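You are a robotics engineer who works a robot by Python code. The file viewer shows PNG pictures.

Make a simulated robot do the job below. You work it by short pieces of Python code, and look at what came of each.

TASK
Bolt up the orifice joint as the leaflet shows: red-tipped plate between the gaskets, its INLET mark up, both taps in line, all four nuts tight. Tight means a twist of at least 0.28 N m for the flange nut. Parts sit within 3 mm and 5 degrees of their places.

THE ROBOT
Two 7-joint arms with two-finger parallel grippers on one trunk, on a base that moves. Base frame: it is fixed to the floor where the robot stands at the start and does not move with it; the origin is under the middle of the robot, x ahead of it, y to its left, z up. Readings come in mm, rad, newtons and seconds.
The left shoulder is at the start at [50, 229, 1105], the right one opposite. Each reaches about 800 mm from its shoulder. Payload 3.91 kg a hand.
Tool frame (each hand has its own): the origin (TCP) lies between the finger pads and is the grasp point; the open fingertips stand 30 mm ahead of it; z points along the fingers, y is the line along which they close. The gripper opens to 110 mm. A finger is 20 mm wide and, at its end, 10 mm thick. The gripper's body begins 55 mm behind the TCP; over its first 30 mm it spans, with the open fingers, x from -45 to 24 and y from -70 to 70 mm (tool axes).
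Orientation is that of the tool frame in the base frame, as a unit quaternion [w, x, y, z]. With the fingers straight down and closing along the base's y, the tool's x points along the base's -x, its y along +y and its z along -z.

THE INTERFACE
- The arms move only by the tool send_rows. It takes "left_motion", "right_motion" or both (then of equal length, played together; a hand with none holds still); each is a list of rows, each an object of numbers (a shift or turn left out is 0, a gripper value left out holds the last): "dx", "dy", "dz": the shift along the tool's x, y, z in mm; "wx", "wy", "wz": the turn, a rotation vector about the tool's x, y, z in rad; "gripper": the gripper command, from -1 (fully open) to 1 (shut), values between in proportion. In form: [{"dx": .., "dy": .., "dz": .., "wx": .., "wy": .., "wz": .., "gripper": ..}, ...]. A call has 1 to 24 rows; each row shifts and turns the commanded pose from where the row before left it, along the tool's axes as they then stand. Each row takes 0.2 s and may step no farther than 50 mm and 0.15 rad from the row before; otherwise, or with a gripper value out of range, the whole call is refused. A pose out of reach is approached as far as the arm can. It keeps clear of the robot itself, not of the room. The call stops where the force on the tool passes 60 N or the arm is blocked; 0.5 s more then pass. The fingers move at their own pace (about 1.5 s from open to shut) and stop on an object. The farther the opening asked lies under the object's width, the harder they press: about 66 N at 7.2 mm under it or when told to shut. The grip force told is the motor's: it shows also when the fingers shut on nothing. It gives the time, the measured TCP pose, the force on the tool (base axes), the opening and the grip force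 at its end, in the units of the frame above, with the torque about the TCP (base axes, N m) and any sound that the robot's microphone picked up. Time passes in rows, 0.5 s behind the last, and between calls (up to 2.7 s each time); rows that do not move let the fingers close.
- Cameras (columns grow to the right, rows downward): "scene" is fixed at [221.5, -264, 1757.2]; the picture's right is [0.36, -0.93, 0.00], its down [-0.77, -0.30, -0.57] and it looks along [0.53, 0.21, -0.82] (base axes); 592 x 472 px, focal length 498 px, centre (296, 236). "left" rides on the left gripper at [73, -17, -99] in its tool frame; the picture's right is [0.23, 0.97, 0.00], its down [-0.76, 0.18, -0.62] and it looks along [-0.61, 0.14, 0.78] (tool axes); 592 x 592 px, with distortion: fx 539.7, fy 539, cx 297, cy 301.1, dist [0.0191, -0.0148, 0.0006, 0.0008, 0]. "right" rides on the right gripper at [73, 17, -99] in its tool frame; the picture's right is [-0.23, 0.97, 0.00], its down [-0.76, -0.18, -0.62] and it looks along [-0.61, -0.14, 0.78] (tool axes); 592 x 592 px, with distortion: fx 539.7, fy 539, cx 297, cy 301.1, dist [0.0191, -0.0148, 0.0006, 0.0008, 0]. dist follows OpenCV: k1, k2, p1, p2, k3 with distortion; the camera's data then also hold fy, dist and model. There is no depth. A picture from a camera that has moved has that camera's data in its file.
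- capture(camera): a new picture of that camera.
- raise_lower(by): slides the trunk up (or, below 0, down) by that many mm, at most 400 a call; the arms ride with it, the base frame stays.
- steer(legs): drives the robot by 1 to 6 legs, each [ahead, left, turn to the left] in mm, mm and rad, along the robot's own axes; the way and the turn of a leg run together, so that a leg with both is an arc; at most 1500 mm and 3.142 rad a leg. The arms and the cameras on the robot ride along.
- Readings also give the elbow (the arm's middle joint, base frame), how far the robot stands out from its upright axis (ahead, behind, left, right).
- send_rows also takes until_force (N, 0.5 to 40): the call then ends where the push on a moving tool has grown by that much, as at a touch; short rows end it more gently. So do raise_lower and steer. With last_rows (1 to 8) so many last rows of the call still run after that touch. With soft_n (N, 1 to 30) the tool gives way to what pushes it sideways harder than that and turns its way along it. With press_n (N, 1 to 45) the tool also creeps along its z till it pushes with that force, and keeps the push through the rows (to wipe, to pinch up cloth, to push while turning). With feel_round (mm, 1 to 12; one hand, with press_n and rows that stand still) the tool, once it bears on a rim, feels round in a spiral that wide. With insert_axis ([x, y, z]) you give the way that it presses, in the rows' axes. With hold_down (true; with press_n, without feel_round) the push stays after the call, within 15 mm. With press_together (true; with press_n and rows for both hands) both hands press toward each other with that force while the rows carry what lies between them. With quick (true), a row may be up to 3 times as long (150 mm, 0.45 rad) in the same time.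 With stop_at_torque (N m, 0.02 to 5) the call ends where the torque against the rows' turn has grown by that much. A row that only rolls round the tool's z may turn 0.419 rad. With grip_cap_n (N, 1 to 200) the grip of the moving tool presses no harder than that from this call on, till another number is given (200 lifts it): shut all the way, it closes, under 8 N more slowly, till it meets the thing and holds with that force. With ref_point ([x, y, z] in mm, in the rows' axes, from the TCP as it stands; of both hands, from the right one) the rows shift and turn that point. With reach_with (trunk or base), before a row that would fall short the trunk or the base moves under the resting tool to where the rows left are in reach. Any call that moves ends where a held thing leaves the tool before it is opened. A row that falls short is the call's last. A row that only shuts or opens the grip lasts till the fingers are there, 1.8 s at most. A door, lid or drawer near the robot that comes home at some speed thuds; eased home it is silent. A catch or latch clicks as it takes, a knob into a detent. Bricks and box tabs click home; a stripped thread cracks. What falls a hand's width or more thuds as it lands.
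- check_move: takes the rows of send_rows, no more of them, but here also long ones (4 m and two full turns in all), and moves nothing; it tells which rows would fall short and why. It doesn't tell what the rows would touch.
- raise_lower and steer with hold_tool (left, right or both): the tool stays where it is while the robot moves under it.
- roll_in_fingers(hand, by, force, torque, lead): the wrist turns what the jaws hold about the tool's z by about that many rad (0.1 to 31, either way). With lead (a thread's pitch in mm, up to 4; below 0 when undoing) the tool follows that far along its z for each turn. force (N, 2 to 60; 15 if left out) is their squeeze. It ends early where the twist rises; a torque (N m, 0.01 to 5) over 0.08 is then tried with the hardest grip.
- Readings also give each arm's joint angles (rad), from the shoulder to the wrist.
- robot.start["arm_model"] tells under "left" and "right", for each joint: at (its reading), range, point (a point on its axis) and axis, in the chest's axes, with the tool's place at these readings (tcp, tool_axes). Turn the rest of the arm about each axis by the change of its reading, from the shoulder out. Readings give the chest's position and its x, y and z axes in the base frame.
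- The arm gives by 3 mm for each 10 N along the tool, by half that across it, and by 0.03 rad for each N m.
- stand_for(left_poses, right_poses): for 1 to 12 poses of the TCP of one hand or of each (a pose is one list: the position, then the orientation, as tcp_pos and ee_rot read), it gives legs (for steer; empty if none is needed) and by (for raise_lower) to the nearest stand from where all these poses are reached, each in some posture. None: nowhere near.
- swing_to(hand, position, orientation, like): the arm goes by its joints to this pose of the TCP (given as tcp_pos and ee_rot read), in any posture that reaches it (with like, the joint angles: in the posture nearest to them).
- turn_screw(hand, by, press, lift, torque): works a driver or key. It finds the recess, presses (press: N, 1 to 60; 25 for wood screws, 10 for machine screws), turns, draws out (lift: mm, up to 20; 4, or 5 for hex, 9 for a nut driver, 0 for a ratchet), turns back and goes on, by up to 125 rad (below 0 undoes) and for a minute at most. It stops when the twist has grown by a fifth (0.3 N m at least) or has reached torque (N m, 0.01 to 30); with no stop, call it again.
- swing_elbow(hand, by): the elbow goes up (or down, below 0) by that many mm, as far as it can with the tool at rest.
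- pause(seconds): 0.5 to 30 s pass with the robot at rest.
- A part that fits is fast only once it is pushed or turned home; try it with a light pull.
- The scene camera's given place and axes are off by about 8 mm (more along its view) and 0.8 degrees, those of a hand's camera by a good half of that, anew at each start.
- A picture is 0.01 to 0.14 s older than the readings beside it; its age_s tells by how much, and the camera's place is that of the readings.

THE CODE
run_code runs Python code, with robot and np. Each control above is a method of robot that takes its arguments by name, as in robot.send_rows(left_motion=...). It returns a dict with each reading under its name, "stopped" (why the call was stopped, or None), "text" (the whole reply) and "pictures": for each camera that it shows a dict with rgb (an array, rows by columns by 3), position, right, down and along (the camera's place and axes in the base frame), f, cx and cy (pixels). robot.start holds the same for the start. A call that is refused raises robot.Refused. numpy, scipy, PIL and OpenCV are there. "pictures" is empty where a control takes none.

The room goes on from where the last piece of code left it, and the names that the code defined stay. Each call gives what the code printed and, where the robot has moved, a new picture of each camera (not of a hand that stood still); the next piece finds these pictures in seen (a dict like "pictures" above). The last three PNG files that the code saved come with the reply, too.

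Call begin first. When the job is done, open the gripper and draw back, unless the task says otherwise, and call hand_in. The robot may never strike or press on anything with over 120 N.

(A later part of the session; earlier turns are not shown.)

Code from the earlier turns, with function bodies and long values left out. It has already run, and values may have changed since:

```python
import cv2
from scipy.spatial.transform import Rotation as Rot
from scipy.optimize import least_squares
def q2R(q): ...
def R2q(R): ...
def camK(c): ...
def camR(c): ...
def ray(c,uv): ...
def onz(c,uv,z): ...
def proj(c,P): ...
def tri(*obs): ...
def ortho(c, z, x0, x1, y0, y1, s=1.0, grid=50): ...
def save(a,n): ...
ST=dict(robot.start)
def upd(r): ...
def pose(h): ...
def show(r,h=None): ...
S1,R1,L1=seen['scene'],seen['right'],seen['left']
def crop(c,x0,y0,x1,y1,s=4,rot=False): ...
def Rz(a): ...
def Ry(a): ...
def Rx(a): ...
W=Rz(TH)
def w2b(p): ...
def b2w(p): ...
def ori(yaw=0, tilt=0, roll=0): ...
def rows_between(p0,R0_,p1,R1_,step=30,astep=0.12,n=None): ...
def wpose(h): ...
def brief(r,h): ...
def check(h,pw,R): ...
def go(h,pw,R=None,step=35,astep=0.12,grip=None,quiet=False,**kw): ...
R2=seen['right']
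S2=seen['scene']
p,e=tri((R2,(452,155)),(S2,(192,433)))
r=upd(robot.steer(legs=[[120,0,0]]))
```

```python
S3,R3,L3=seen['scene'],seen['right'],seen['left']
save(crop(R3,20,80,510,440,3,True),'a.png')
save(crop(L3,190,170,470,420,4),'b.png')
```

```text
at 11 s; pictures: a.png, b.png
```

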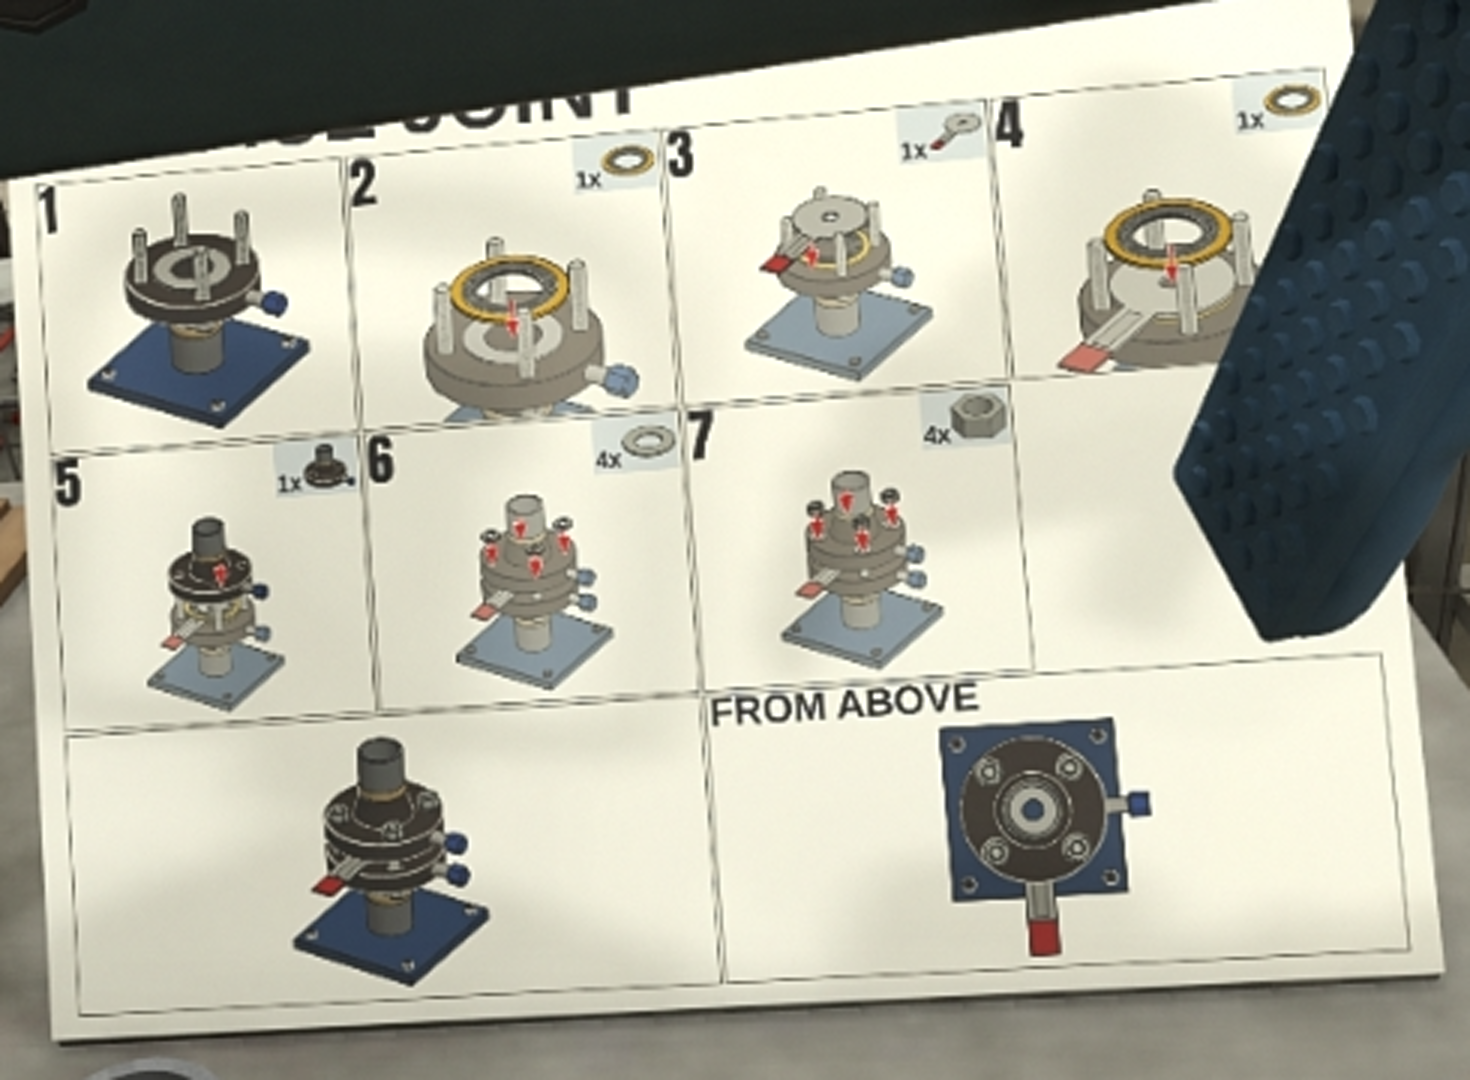

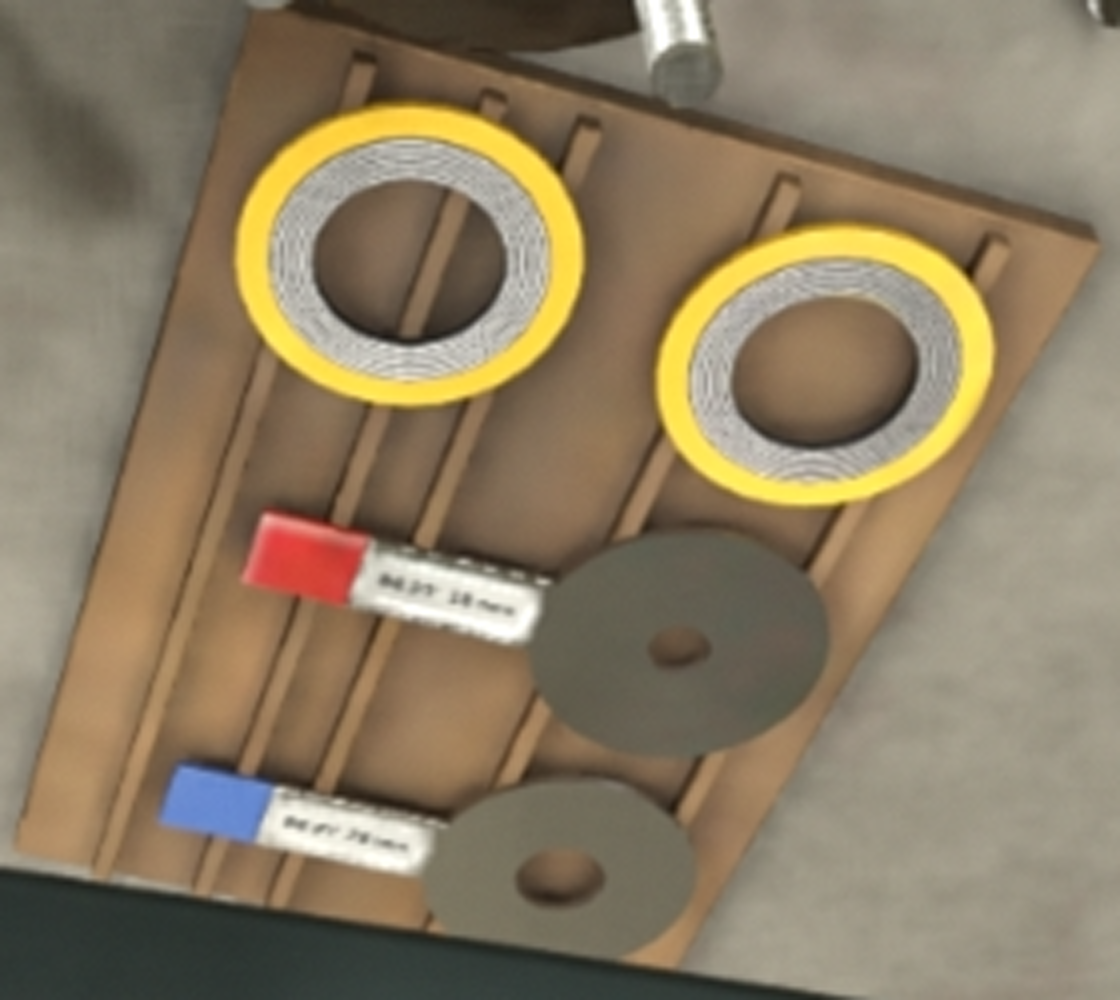

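```python
def T(*o):
    p,e=tri(*o); return b2w(p),e
print('gasketL',T((L1,(360,345)),(L3,(396,262))))
print('gasketR',T((L1,(268,324)),(L3,(292.5,234))))
print('plate',T((L1,(331,400.5)),(L3,(360,331.5))))
print('stud1',T((L1,(244,232)),(L3,(281,46))))
print('stud2',T((L1,(341.5,252)),(L3,(402,81))))
print('stud3',T((L1,(227,308)),(L3,(256,162))))
print('stud4',T((L1,(315,325)),(L3,(361,187))))
print('bore',T((L1,(283,245)),(L3,(321,96))))
print('board',T((L1,(420,318)),(L3,(464,231))))
for uv in [(252,308),(326,324),(397,330)]: print(b2w(onz(L3,uv,812)))
# camera offsets in tool frame from readings
for nm,c in (('left',L3),('right',R3)):
    p,R=pose(nm); print(nm,R.T@(c['position']-p),'\n',(R.T@camR(c)).T.round(4).tolist())
print(robot.capture(camera='left').keys())
```

```text
gasketL (array([927.21, 581.86, 822.6 ]), [0.61, 0.61])
gasketR (array([917.42, 471.59, 825.57]), [0.41, 0.41])
plate (array([1023.52,  573.62,  826.21]), [0.49, 0.49])
stud1 (array([721.16, 421.15, 963.75]), [0.19, 0.19])
stud2 (array([724.46, 491.53, 959.19]), [0.78, 0.78])
stud3 (array([789.4 , 420.12, 964.1 ]), [0.29, 0.29])
stud4 (array([790.64, 488.48, 964.08]), [0.02, 0.02])
bore (array([756.95, 454.86, 913.41]), [0.09, 0.09])
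board (array([886.54, 642.72, 804.45]), [0.44, 0.44])
[1029.73  451.45  812.  ]
[1033.5   537.99  812.  ]
[1023.42  619.93  812.  ]
left [ 72.18 -15.75 -97.4 ] 
 [[0.2261, 0.9741, 0.0031], [-0.7612, 0.1786, -0.6235], [-0.6079, 0.1386, 0.7819]]
right [  73.25   17.69 -100.79] 
 [[-0.224, 0.9746, 0.0007], [-0.7624, -0.1748, -0.623], [-0.6071, -0.1401, 0.7822]]
dict_keys(['stopped', 'text', 'taken', 'pictures'])
at 11 s; pictures: none, as the robot has not moved
```

```python
def snap(h):
    c=robot.capture(camera=h)['pictures'][h]
    if h!='scene':
        c['tcp'],c['Rt']=pose(h); c['q']=list(ST[h+'_joint angles']); c['width']=ST[h+'_width']
    return c
CALR=[]
views=[([620,70,1110],(13,30,0)),([700,70,1080],(13,30,0)),([720,20,1070],(35,25,0)),([700,150,1080],(-15,25,0)),([720,170,1090],(-40,15,0)),([760,70,1120],(13,0,0)),([780,60,1120],(-25,0,0)),([720,60,1060],(13,45,0)),([700,0,1080],(10,25,-20)),([700,150,1080],(13,25,20))]
for p,e in views:
    print(check('right',p,ori(*e))[:200])
    r=go('right',p,ori(*e))
    if r['stopped']:break
    CALR.append(snap('right'))
def sheet(L,n=4,s=0.6):
    ims=[cv2.resize(c['rgb'],None,fx=s,fy=s,interpolation=cv2.INTER_AREA) for c in L]
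    while len(ims)%n: ims.append(np.zeros_like(ims[0]))
    return np.vstack([np.hstack(ims[i:i+n]) for i in range(0,len(ims),n)])
save(sheet(CALR),'a.png')
```

```text
every row is in reach
right t=11.4 p [ 618.62   70.18 1110.2 ] ypr [13.08 29.58 -0.38] F [ 0.03  0.67 -0.5 ] T [ 0.02  0.01 -0.03] w 109.9 g 0.1 stop None
    ["right joints allow a turn about the tool's z of: [5.76, -0.524]"]
every row is in reach
right t=12.6 p [ 701.98   71.94 1080.2 ] ypr [12.78 30.26  0.24] F [-0.42  0.47  0.1 ] T [-0.03  0.03  0.01] w 109.9 g 0.1 stop None
    ["right joints allow a turn about the tool's z of: [5.76, -0.524]"]
right hand would fall short: row 3 (row 3: joint 7 at its end (1 is at the shoulder); short by 11.0 mm and 0.087 rad; another posture of the arm reaches the last pose; with reach_with the robot looks 
right t=13.9 p [ 715.76   30.25 1073.8 ] ypr [30.84 26.07  0.01] F [-0.48  0.34 -0.1 ] T [0.02 0.01 0.  ] w 109.9 g 0.1 stop None
    ['right hand out of reach, approached as far as the arm can: row 4 (row 4: joint 7 at its end (1 is at the shoulder); short by 12.0 mm and 0.087 rad)', "right joints allow a turn about the tool's z of: [6.283, 0.0]"]
every row is in reach
right t=15.8 p [ 699.95  148.74 1078.2 ] ypr [-15.39  25.4   -0.04] F [ 0.48 -0.34  0.  ] T [0.01 0.05 0.01] w 109.9 g 0.1 stop None
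    ["right joints allow a turn about the tool's z of: [4.712, -1.222]"]
every row is in reach
right t=17.0 p [ 719.48  170.13 1090.2 ] ypr [-39.85  14.6    0.  ] F [ 0.1   0.26 -0.7 ] T [ 0.01 -0.02  0.03] w 109.9 g 0.0 stop None
    ["right joints allow a turn about the tool's z of: [4.363, -1.571]"]
every row is in reach
right t=19.1 p [ 759.41   71.56 1121.6 ] ypr [13.34  0.12 -0.1 ] F [-0.   -0.98 -0.2 ] T [-0.   -0.04  0.03] w 109.9 g 0.0 stop None
    ["right joints allow a turn about the tool's z of: [5.76, -0.175]"]
every row is in reach
right t=20.9 p [ 780.59   59.69 1120.1 ] ypr [-25.25  -0.1    0.21] F [-0.73 -0.32  0.7 ] T [-0.01  0.02 -0.02] w 109.9 g 0.1 stop None
    ["right joints allow a turn about the tool's z of: [5.236, -0.873]"]
every row is in reach
right t=23.0 p [ 720.52   58.14 1059.2 ] ypr [14.03 45.06 -1.05] F [ 0.   0.  -0.3] T [ 0.    0.02 -0.04] w 109.9 g 0.0 stop None
    ["right joints allow a turn about the tool's z of: [5.411, -0.524]"]
every row is in reach
right t=24.5 p [ 699.86   -0.13 1081.9 ] ypr [  9.56  24.83 -19.34] F [-0.04  1.08  0.6 ] T [ 0.01 -0.03 -0.02] w 109.9 g 0.1 stop None
    ["right joints allow a turn about the tool's z of: [5.411, -0.524]"]
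every row is in reach
right t=26.3 p [ 699.17  150.25 1078.8 ] ypr [13.01 24.86 20.01] F [ 0.45 -0.02  0.6 ] T [-0.01  0.03  0.  ] w 109.9 g 0.1 stop None
    ["right joints allow a turn about the tool's z of: [6.109, -0.524]"]
at 26 s; pictures: scene, right, a.png
```

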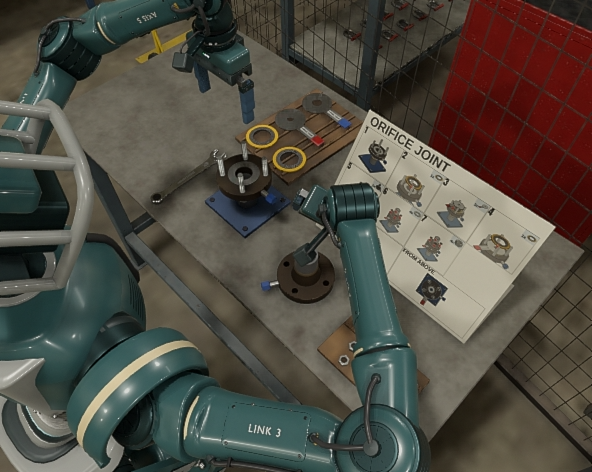

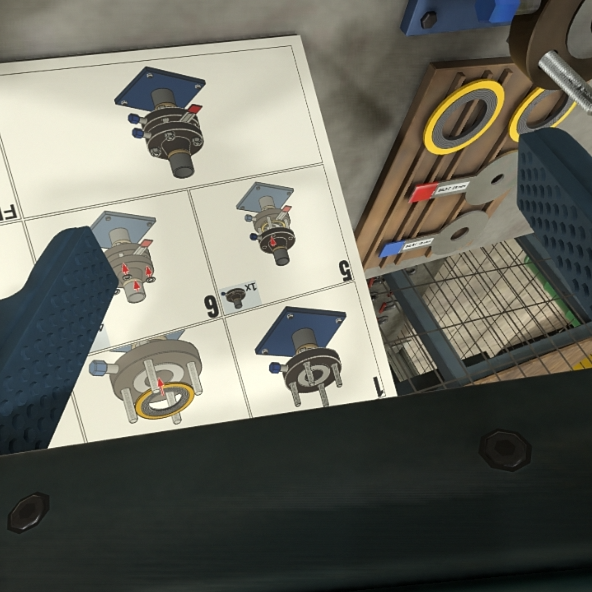

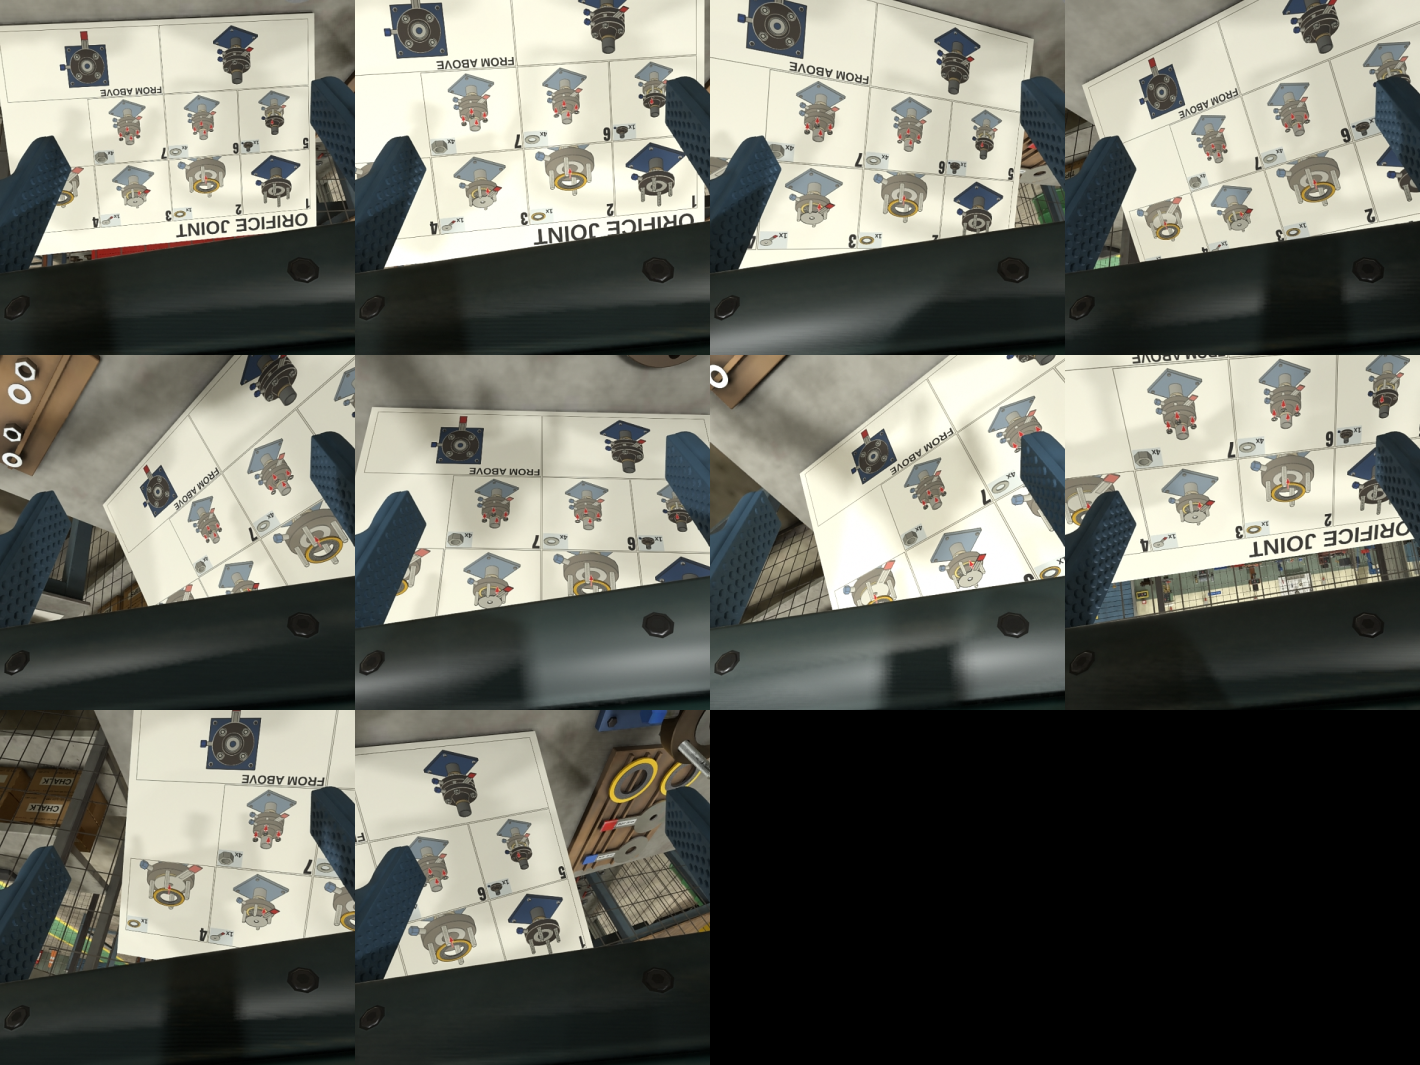

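```python
def undist(c):
    K,d=camK(c); return cv2.undistort(cv2.cvtColor(c['rgb'],cv2.COLOR_RGB2GRAY),K,d)
MASK={}
m=np.full((592,592),255,np.uint8)
cv2.fillPoly(m,[np.array([(0,290),(55,220),(95,220),(125,280),(60,440),(592,360),(592,592),(0,592)])],0)
cv2.fillPoly(m,[np.array([(510,120),(592,120),(592,335),(510,205)])],0)
MASK['right']=m
m=np.full((592,592),255,np.uint8)
cv2.fillPoly(m,[np.array([(592,295),(535,225),(495,225),(465,285),(530,432),(0,350),(0,592),(592,592)])],0)
cv2.fillPoly(m,[np.array([(90,125),(0,125),(0,350),(90,210)])],0)
MASK['left']=m
sift=cv2.SIFT_create(3000,contrastThreshold=0.02)
ref=undist(CALR[0]); refm=MASK['right'].copy()
pm=np.zeros_like(refm); cv2.fillPoly(pm,[np.array([(0,50),(520,28),(520,378),(0,440)])],255); refm&=pm
kp0,de0=sift.detectAndCompute(ref,refm)
pts0=cv2.goodFeaturesToTrack(ref,250,0.02,8,mask=cv2.erode(refm,np.ones((15,15),np.uint8)))[:,0]
def track(c,h):
    g=undist(c); kp,de=sift.detectAndCompute(g,MASK[h])
    ms=cv2.BFMatcher().knnMatch(de0,de,k=2); ms=[a for a,b in ms if a.distance<0.8*b.distance]
    A=np.float32([kp0[a.queryIdx].pt for a in ms]);B=np.float32([kp[a.trainIdx].pt for a in ms])
    H,inl=cv2.findHomography(A,B,cv2.RANSAC,2.0)
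    def nrm(x):
        x=x.astype(np.float32); x=cv2.GaussianBlur(x,(0,0),0.8); mu=cv2.GaussianBlur(x,(0,0),6); sd=np.sqrt(cv2.GaussianBlur((x-mu)**2,(0,0),6))+5
        return np.clip(128+40*(x-mu)/sd,0,255).astype(np.uint8)
    for it in range(2):
        w=cv2.warpPerspective(g,H,(592,592),flags=cv2.INTER_CUBIC|cv2.WARP_INVERSE_MAP)
        wm=cv2.erode(cv2.warpPerspective(MASK[h],H,(592,592),flags=cv2.INTER_NEAREST|cv2.WARP_INVERSE_MAP),np.ones((21,21),np.uint8))
        p1,st,er=cv2.calcOpticalFlowPyrLK(nrm(ref),nrm(w),pts0,None,winSize=(15,15),maxLevel=1)
        ok=(st[:,0]>0)&(wm[pts0[:,1].astype(int),pts0[:,0].astype(int)]>0)&(np.linalg.norm(p1-pts0,axis=1)<3)
        q=cv2.perspectiveTransform(p1[None].astype(np.float64),H)[0]
        H,i2=cv2.findHomography(pts0[ok],q[ok],cv2.RANSAC,0.6)
    ok[np.where(ok)[0][i2[:,0]==0]]=False
    e=np.linalg.norm(cv2.perspectiveTransform(pts0[None].astype(np.float64),H)[0]-q,axis=1)[ok]
    return ok,q,int(inl.sum()),e.mean()
TR=[]
for c in [R3]+CALR:
    ok,q,n,e=track(c,'right'); TR.append((c,ok,q)); print(n,ok.sum(),round(e,3))
R3['tcp']=np.array([550.2,-167.4,1128.6]);R3['Rt']=q2R([0.216,0.094,0.972,-0.015])
for c in CALR:
    print(c['Rt'].T@(c['position']-c['tcp']), np.degrees(Rot.from_matrix((c['Rt'].T@camR(c))@(CALR[0]['Rt'].T@camR(CALR[0])).T).as_rotvec()))
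```

```text
278 215 0.097
906 242 0.0
351 196 0.104
287 175 0.1
211 158 0.107
129 123 0.108
194 146 0.106
107 90 0.097
263 159 0.109
141 82 0.115
167 93 0.118
[ 72.84  16.98 -99.53] [0. 0. 0.]
[ 73.66  17.42 -98.36] [-0.01 -0.08 -0.02]
[ 75.45  16.71 -98.58] [ 0.16 -0.04  0.1 ]
[  73.64   15.39 -100.4 ] [-0.05 -0.06 -0.16]
[ 73.15  17.47 -99.25] [-0.02 -0.07  0.01]
[ 72.91  16.45 -98.29] [0.08 0.06 0.04]
[ 73.96  16.5  -98.62] [ 0.15 -0.12  0.1 ]
[  74.2    18.21 -100.18] [ 0.07 -0.02  0.05]
[ 73.85  18.05 -98.59] [0.08 0.03 0.02]
[ 73.04  16.59 -98.13] [0.02 0.   0.07]
at 26 s; pictures: none, as the robot has not moved
```

```python
from scipy.sparse import lil_matrix
# plane model: points from reference view rays on a plane; each camera has free pose -> PnP-like BA
K0,_=camK(CALR[0])
def solve_free(TRs,plane0=None):
    cref=CALR[0]; Rr=camR(cref); o=np.array(cref['position'],float)
    d=np.c_[(pts0-K0[:2,2])/[K0[0,0],K0[1,1]],np.ones(len(pts0))]
    n=len(TRs)
    def res(x):
        pl=x[:3]; Pc=d/(d@pl)[:,None]*300; Pw=Pc@Rr.T+o
        out=[]
        for i,(c,ok,q) in enumerate(TRs):
            dx=x[3+6*i:9+6*i]
            if c is cref: out.append(dx*100); continue
            R=camR(c)@Rot.from_rotvec(dx[3:]/300).as_matrix(); t=c['position']+dx[:3]
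            pc=(Pw[ok]-t)@R
            out.append(((pc[:,:2]/pc[:,2:])*[K0[0,0],K0[1,1]]+K0[:2,2]-q[ok]).ravel()/0.1)
            out.append(dx/3)
        return np.concatenate(out)
    s=least_squares(res,np.r_[0,0,1,np.zeros(6*n)],x_scale='jac')
    x=s.x; print('rms',np.sqrt(np.mean(s.fun**2))*0.1)
    Pw=d/(d@x[:3])[:,None]*300@Rr.T+o
    return Pw,[(c['position']+x[3+6*i:6+6*i],camR(c)@Rot.from_rotvec(x[6+6*i:9+6*i]/300).as_matrix()) for i,(c,_,_) in enumerate(TRs)]
PW,POS=solve_free(TR)
def handeye(cams,POS,use):
    def res(x,full=False):
        G=Rot.from_rotvec(x[:3]).as_matrix(); s=1+x[6]; out=[]
        Xr=Rot.from_rotvec(x[7:10]).as_matrix()
        cen=POS[0][0]
        for c,(t,R) in zip(cams,POS):
            tw=G@(t-cen)*s+cen+x[3:6]; Rw=G@R
            tb,Rb=use(c)
            tp=tb+Rb@x[10:13]; Rp=Rb@Xr
            out.append(np.r_[tw-tp,Rot.from_matrix(Rw@Rp.T).as_rotvec()*400])
        out=np.array(out)
        return out if full else np.r_[out.ravel(),x[10:13]/8,x[7:10]/0.02]
    s=least_squares(res,np.zeros(13),x_scale='jac')
    print(res(s.x,True)); print('rms',res(s.x,True).std(0),'scale',s.x[6],'rot deg',np.degrees(s.x[7:10]),'t',s.x[10:13])
    return s.x
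def nomcam(h):
    sg=1 if h=='right' else -1
    a=np.arctan2(17,73)
    return np.array([73.3,17.1*sg,-99.]),None
Mn=Rot.from_matrix(np.array([c['Rt'].T@camR(c) for c in CALR])).mean().as_matrix(); tn=np.mean([c['Rt'].T@(c['position']-c['tcp']) for c in CALR],0)
print(Mn.T.round(4).tolist(),tn)
cams=[t[0] for t in TR]
x1=handeye(cams,POS,lambda c:(np.array(c['position']),camR(c)))
x2=handeye(cams,POS,lambda c:(c['tcp']+c['Rt']@tn,c['Rt']@Mn))
```

```text
rms 0.08963817838617014
[[-0.2276, 0.9738, -0.0005], [-0.7615, -0.1783, -0.6232], [-0.6069, -0.1415, 0.7821]] [ 73.67  16.98 -98.99]
[[-0.43  0.42 -1.31  0.38 -0.46 -1.  ]
 [ 0.95 -0.04 -0.21 -0.18  0.56 -0.35]
 [-1.25 -0.78  1.   -0.02  0.34 -0.21]
 [ 0.61  0.13  0.55  0.24  0.61  0.54]
 [ 0.55  1.04  0.05 -0.28 -0.05 -0.4 ]
 [-0.62 -0.54  0.15 -0.48  0.29  1.64]
 [ 0.02  0.03  0.45  0.22 -0.01 -0.12]
 [ 0.55 -0.09 -0.32  0.13  0.14 -0.22]
 [ 0.47 -0.82  0.24  0.97 -0.03 -0.3 ]
 [-0.6   0.33 -0.44  0.54 -0.09  0.52]
 [-0.24  0.31 -0.16 -1.16 -0.86 -0.1 ]]
rms [0.65 0.53 0.58 0.54 0.41 0.66] scale -0.015137253630472053 rot deg [-0.38  0.11 -0.32] t [-0.32 -0.21  4.99]
[[-0.67  0.89  0.17 -0.56 -0.15  0.05]
 [ 1.57 -0.4   0.38  0.13  0.65 -0.18]
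 [-0.58 -0.6   0.28  0.18 -0.15  0.13]
 [-0.62 -0.61 -0.75 -0.33  0.44 -0.4 ]
 [-0.7   0.16  1.24 -0.09 -0.42  0.94]
 [ 0.2  -0.41  0.61 -0.24 -0.51  1.75]
 [ 0.09 -0.58  0.   -0.12  0.6  -0.34]
 [-0.12  0.37 -0.36 -0.7   0.22 -0.83]
 [ 0.24  0.31  0.51  1.22 -0.06 -0.6 ]
 [-0.17  0.57 -1.37  0.53  0.03  0.04]
 [ 0.76  0.32 -0.72 -0.82 -0.5  -0.19]]
rms [0.67 0.51 0.71 0.56 0.4  0.7 ] scale -0.015266813818348015 rot deg [-0.44  0.2  -0.35] t [-0.38  1.34  4.66]
at 26 s; pictures: none, as the robot has not moved
```

```python
r=go('right',[560,-60,1100],ori(13,0))
R4=snap('right')
CALL=[]
views=[([660,330,1140],(-30,20,0)),([660,240,1120],(-25,28,0)),([700,200,1090],(-13,28,0)),([720,170,1080],(10,25,0)),([720,260,1090],(-55,20,0)),([760,220,1120],(-13,0,0)),([760,250,1120],(-55,0,0)),([720,200,1070],(-20,45,0)),([700,200,1090],(-13,25,-20)),([700,230,1090],(-25,25,18)),([740,150,1110],(25,5,0))]
for p,e in views:
    t=check('left',p,ori(*e)); print(t[:200])
    if 'every' not in t: continue
    r=go('left',p,ori(*e))
    if r['stopped']:break
    CALL.append(snap('left'))
save(sheet(CALL),'a.png')
```

```text
right t=28.5 p [ 560.78  -60.21 1098.2 ] ypr [12.76  0.22  0.14] F [-0.14  0.81  0.1 ] T [-0.01  0.02  0.01] w 109.9 g 0.0 stop None
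    ["right joints allow a turn about the tool's z of: [5.76, -0.175]"]
every row is in reach
left t=30.1 p [ 661.08  328.96 1139.2 ] ypr [-30.1   20.24   0.08] F [ 0.49 -0.11  0.3 ] T [ 0.01 -0.02 -0.03] w 110.0 g 0.0 stop None
    ["left joints allow a turn about the tool's z of: [0.698, -5.934]"]
every row is in reach
left t=31.2 p [ 660.3  241.2 1119.6] ypr [-24.88  27.65   0.06] F [ 0.46  0.2  -0.3 ] T [0.   0.   0.01] w 110.0 g 0.1 stop None
    ["left joints allow a turn about the tool's z of: [0.873, -5.585]"]
every row is in reach
left t=32.1 p [ 698.67  199.75 1091.2 ] ypr [-12.98  27.92   0.01] F [0.34 0.48 0.3 ] T [ 0.01  0.01 -0.03] w 110.0 g 0.1 stop None
    ["left joints allow a turn about the tool's z of: [1.047, -5.061]"]
every row is in reach
left t=33.3 p [ 720.91  169.12 1080.1 ] ypr [ 9.82 24.93 -0.21] F [-0.02 -0.45 -0.1 ] T [-0.02  0.02  0.04] w 110.0 g 0.1 stop None
    ["left joints allow a turn about the tool's z of: [1.222, -4.538]"]
every row is in reach
left t=35.7 p [ 719.47  260.17 1089.7 ] ypr [-55.12  20.32   0.15] F [0.38 0.38 0.3 ] T [-0.   -0.02  0.02] w 110.0 g 0.1 stop None
    ["left joints allow a turn about the tool's z of: [0.175, -6.283]"]
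every row is in reach
left t=37.6 p [ 757.61  221.24 1120.6 ] ypr [-12.69  -0.07   0.22] F [0.14 0.93 0.2 ] T [-0.02  0.    0.  ] w 110.0 g 0.1 stop None
    ["left joints allow a turn about the tool's z of: [0.0, 0.0]"]
left hand would fall short: row 5, 6 (row 5: joint 7 at its end (1 is at the shoulder); short by 0.0 mm and 0.07 rad; another posture of the arm reaches the last pose; with reach_with the robot looks 
every row is in reach
left t=39.5 p [ 721.67  200.38 1069.3 ] ypr [-19.99  44.91  -0.48] F [-0.53  0.2   0.  ] T [-0.01 -0.    0.02] w 110.0 g 0.0 stop None
    ["left joints allow a turn about the tool's z of: [1.222, -5.411]"]
every row is in reach
left t=41.5 p [ 697.85  197.64 1090.3 ] ypr [-13.05  24.94 -19.74] F [-0.01 -0.22  0.4 ] T [0.   0.02 0.  ] w 110.0 g 0.1 stop None
    ["left joints allow a turn about the tool's z of: [1.047, -5.934]"]
every row is in reach
left t=43.2 p [ 702.13  230.34 1089.9 ] ypr [-24.86  24.86  17.79] F [0.43 0.52 0.3 ] T [0.   0.   0.03] w 110.0 g 0.1 stop None
    ["left joints allow a turn about the tool's z of: [0.873, -5.061]"]
left hand would fall short: row 5, 6, 7 (row 5: the arm would meet the robot's body; short by 9.0 mm and 0.087 rad; no clear posture reaches the last pose from here; it does with the base 100.0 mm ahe
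at 43 s; pictures: scene, right, left, a.png
```

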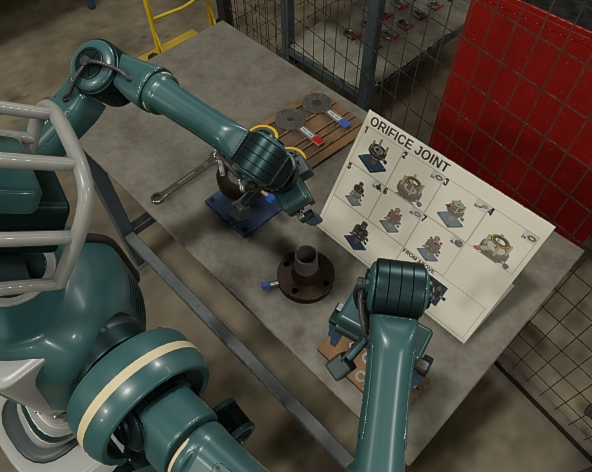

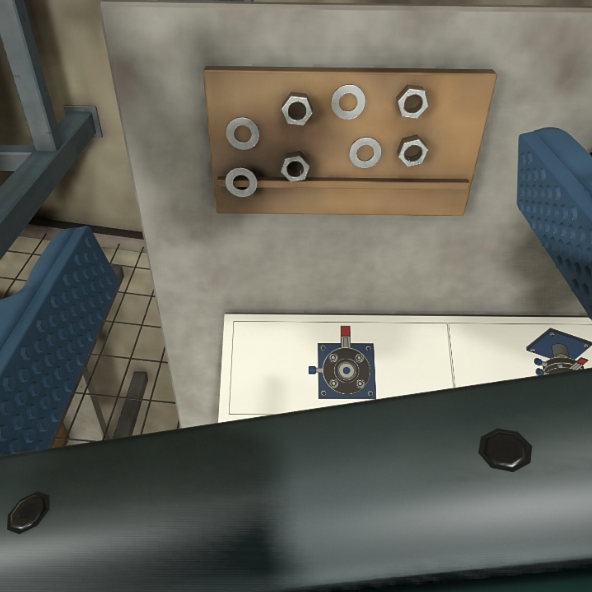

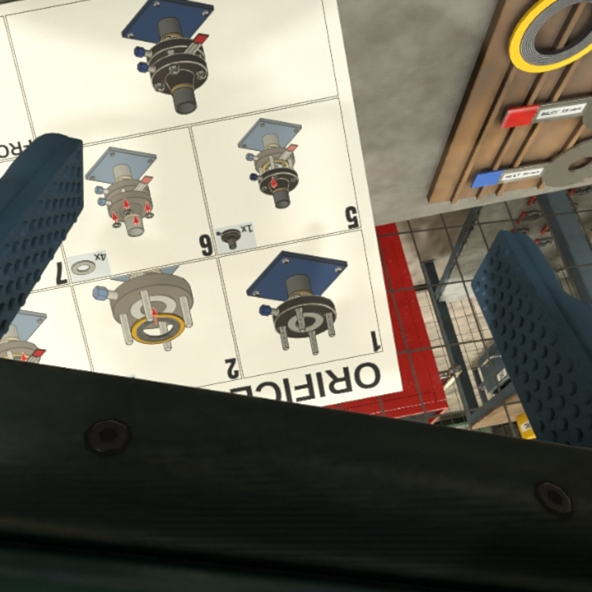

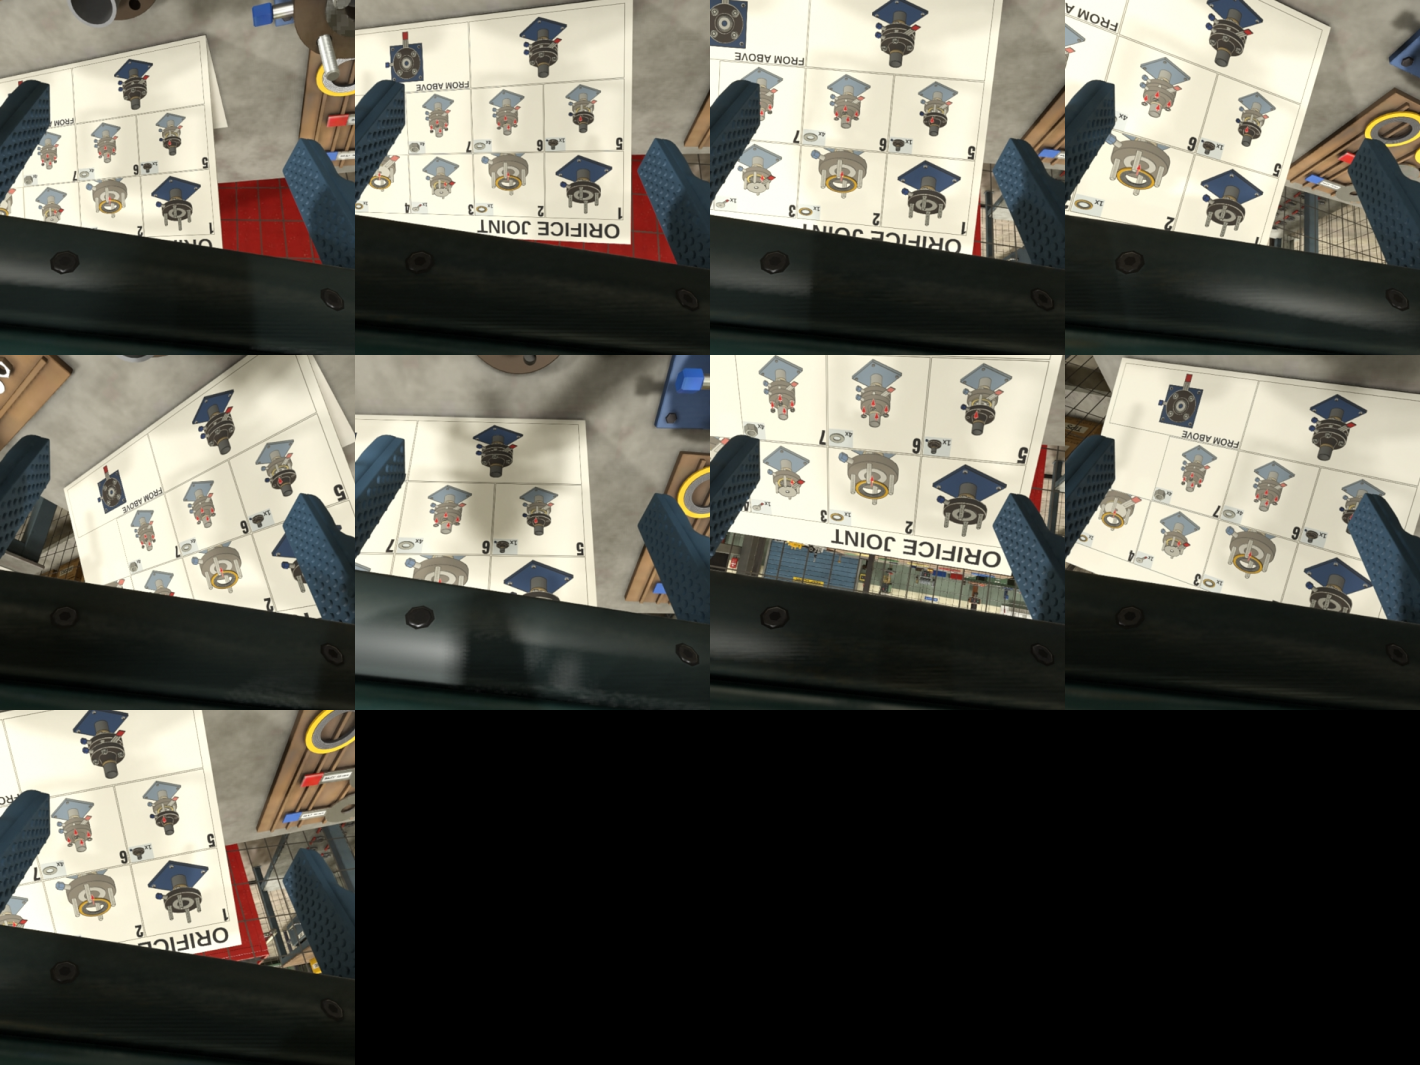

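```python
for c in CALR+[R3,R4]: c['h']='right'
for c in CALL: c['h']='left'
TL=[]
for c in CALL:
    ok,q,n,e=track(c,'left'); TL.append((c,ok,q)); print(n,ok.sum(),round(e,3))
NOM={}
for h,L in (('right',CALR),('left',CALL)):
    M=Rot.from_matrix(np.array([c['Rt'].T@camR(c) for c in L])).mean().as_matrix(); t=np.mean([c['Rt'].T@(c['position']-c['tcp']) for c in L],0)
    print(h,M.T.round(4).tolist(),t)
    NOM[h]=(np.array([73.2,17.0*(1 if h=='right' else -1),-99.]),M)
def fused(c):
    t,M=NOM[c['h']]
    Rb=camR(c)@M.T
    R=Rot.from_matrix(np.array([Rb,c['Rt']])).mean().as_matrix()
    p=0.5*(c['tcp']+np.array(c['position'])-R@t)
    return p,R
PW,POS=solve_free(TR+TL); cams=[t[0] for t in TR+TL]
def he2(cams,POS):
    def res(x,full=False):
        G=Rot.from_rotvec(x[:3]).as_matrix(); s=1+x[6]; out=[]; cen=POS[0][0]
        for c,(t,R) in zip(cams,POS):
            k=7 if c['h']=='right' else 13
            tw=G@(t-cen)*s+cen+x[3:6]; Rw=G@R
            p,Rt=fused(c); tn,M=NOM[c['h']]
            tp=p+Rt@(tn+x[k+3:k+6]); Rp=Rt@Rot.from_rotvec(x[k:k+3]).as_matrix()@M
            out.append(np.r_[tw-tp,Rot.from_matrix(Rw@Rp.T).as_rotvec()*400])
        out=np.array(out)
        return out if full else np.r_[out.ravel()/0.55,x[10:13]/3.5,x[7:10]/0.007,x[16:19]/3.5,x[13:16]/0.007]
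    s=least_squares(res,np.zeros(19),x_scale='jac')
    sd=np.sqrt(np.diag(np.linalg.inv(s.jac.T@s.jac)))
    print(res(s.x,True)); print('rms',res(s.x,True).std(0),'scale',s.x[6])
    for k in (7,13): print('rot',np.degrees(s.x[k:k+3]),np.degrees(sd[k:k+3]),'t',s.x[k+3:k+6],sd[k+3:k+6])
    return s.x
xh=he2(cams,POS)
HE={}
for h,k in (('right',7),('left',13)):
    HE[h]=(NOM[h][0]+xh[k+3:k+6],Rot.from_rotvec(xh[k:k+3]).as_matrix()@NOM[h][1])
```

```text
209 155 0.137
360 236 0.121
321 166 0.126
191 110 0.13
185 159 0.121
121 82 0.142
245 162 0.13
262 178 0.115
209 121 0.13
right [[-0.2276, 0.9738, -0.0005], [-0.7615, -0.1783, -0.6232], [-0.6069, -0.1415, 0.7821]] [ 73.67  16.98 -98.99]
left [[0.2271, 0.9739, -0.0], [-0.7613, 0.1775, -0.6237], [-0.6074, 0.1416, 0.7817]] [ 72.89 -16.01 -98.04]
rms 0.09684936507972099
[[-0.55  0.9  -0.26 -0.04 -0.17 -0.52]
 [ 1.28 -0.08  0.23 -0.05  0.73 -0.33]
 [-0.84 -0.73  0.61  0.01  0.14 -0.11]
 [-0.12 -0.53 -0.26 -0.07  0.37  0.02]
 [ 0.2   0.81  0.62 -0.22 -0.18  0.26]
 [ 0.1  -0.22  0.38 -0.36 -0.18  1.71]
 [-0.05 -0.62  0.26  0.34  0.08 -0.2 ]
 [ 0.18 -0.04 -0.28 -0.2  -0.04 -0.54]
 [ 0.41 -0.34  0.15  0.81 -0.02 -0.65]
 [-0.53  0.3  -0.88  0.58  0.33  0.26]
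 [ 0.49  0.28 -0.52 -0.93 -0.91 -0.25]
 [ 0.32 -0.53  0.06 -0.29  0.99  1.16]
 [-0.13 -0.93 -0.07  0.59 -0.25 -0.18]
 [-0.15 -0.37  0.29  0.28  0.23  0.13]
 [ 0.   -0.   -0.59 -0.74 -0.49  0.18]
 [ 0.03  0.19  0.05 -0.28 -0.41 -0.11]
 [-0.23  0.91 -0.65 -0.52  0.14 -0.67]
 [-0.72 -0.43  0.68  0.15 -0.61  0.38]
 [ 0.41  1.12 -0.1   0.32  0.   -0.21]
 [-0.08  0.33  0.28  0.22  0.27 -0.16]]
rms [0.46 0.58 0.43 0.43 0.43 0.56] scale -0.015202853362174884
rot [ 0.19 -0.35 -0.24] [0.05 0.05 0.06] t [-3.28 -0.88  3.23] [0.47 0.41 0.56]
rot [-0.17  0.04 -0.21] [0.05 0.05 0.06] t [-1.1  -0.12 -0.33] [0.52 0.44 0.57]
at 43 s; pictures: none, as the robot has not moved
```

```python
def cal(c):
    p,Rt=fused(c); t,M=HE[c['h']]; R=Rt@M
    d=dict(c); d['raw']=c; d['tcp']=p; d['Rt']=Rt; d['position']=p+Rt@t; d['right'],d['down'],d['along']=R[:,0],R[:,1],R[:,2]
    return d
def wcam(c):
    d=dict(c)
    for k in ('position','right','down','along','tcp'): 
        if k in c: d[k]=W.T@np.array(c[k])
    if 'Rt' in c: d['Rt']=W.T@c['Rt']
    return d
def look(h):
    c=snap(h); c['h']=h
    return wcam(cal(c))      # all in work frame
FV=[]
for p,e in [([690,400,1110],(-13,0,0)),([700,455,1060],(-13,0,0)),([745,455,1050],(0,-15,0)),([700,400,1060],(30,0,0)),([720,500,1060],(-45,0,0)),([840,520,1060],(-13,0,0)),([890,520,1020],(-13,12,0))]:
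    t=check('left',p,ori(*e)); print(t[:300])
    if 'every' not in t: continue
    r=go('left',p,ori(*e))
    if r['stopped']:break
    FV.append(look('left'))
save(sheet(FV,3,0.8),'a.png')
```

```text
every row is in reach
left t=44.7 p [ 689.23  400.49 1109.7 ] ypr [-13.06   0.36  -0.  ] F [0.09 0.04 0.5 ] T [ 0.02  0.02 -0.04] w 110.0 g 0.1 stop None
    ["left joints allow a turn about the tool's z of: [0.873, -5.76]"]
every row is in reach
left t=46.3 p [ 700.23  455.38 1060.4 ] ypr [-13.06  -0.14   0.43] F [-0.08  0.18 -0.6 ] T [ 0.   -0.01  0.01] w 110.0 g 0.0 stop None
    ["left joints allow a turn about the tool's z of: [0.698, -5.585]"]
every row is in reach
left t=47.4 p [ 744.16  455.39 1049.6 ] ypr [ -0.06 -15.25  -0.64] F [-0.49  0.11 -0.1 ] T [ 0.02 -0.    0.01] w 110.0 g 0.2 stop None
    ["left joints allow a turn about the tool's z of: [0.698, -5.585]"]
every row is in reach
left t=48.8 p [ 700.88  399.61 1059.1 ] ypr [30.08  0.36  0.32] F [ 0.12 -0.27  0.2 ] T [-0.   -0.02 -0.03] w 110.0 g 0.1 stop None
    ["left joints allow a turn about the tool's z of: [1.571, -4.887]"]
every row is in reach
left t=51.6 p [ 720.95  501.12 1060.4 ] ypr [-45.03   0.45  -0.25] F [-0.3  -0.57  0.5 ] T [-0.04  0.01  0.02] w 110.0 g 0.0 stop None
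    ["left joints allow a turn about the tool's z of: [0.0, -6.283]"]
every row is in reach
left t=53.0 p [ 839.36  519.08 1059.  ] ypr [-12.95  -0.36   0.36] F [ 1.38 -0.16 -0.8 ] T [-0.    0.01  0.  ] w 110.0 g 0.0 stop None
    ["left joints allow a turn about the tool's z of: [0.175, -5.934]"]
every row is in reach
left t=53.9 p [ 890.84  518.82 1021.4 ] ypr [-12.92  12.05   0.13] F [-0.01 -0.22 -0.1 ] T [0.01 0.   0.01] w 110.0 g 0.1 stop None
    ["left joints allow a turn about the tool's z of: [0.175, -5.934]"]
at 54 s; pictures: scene, left, a.png
```

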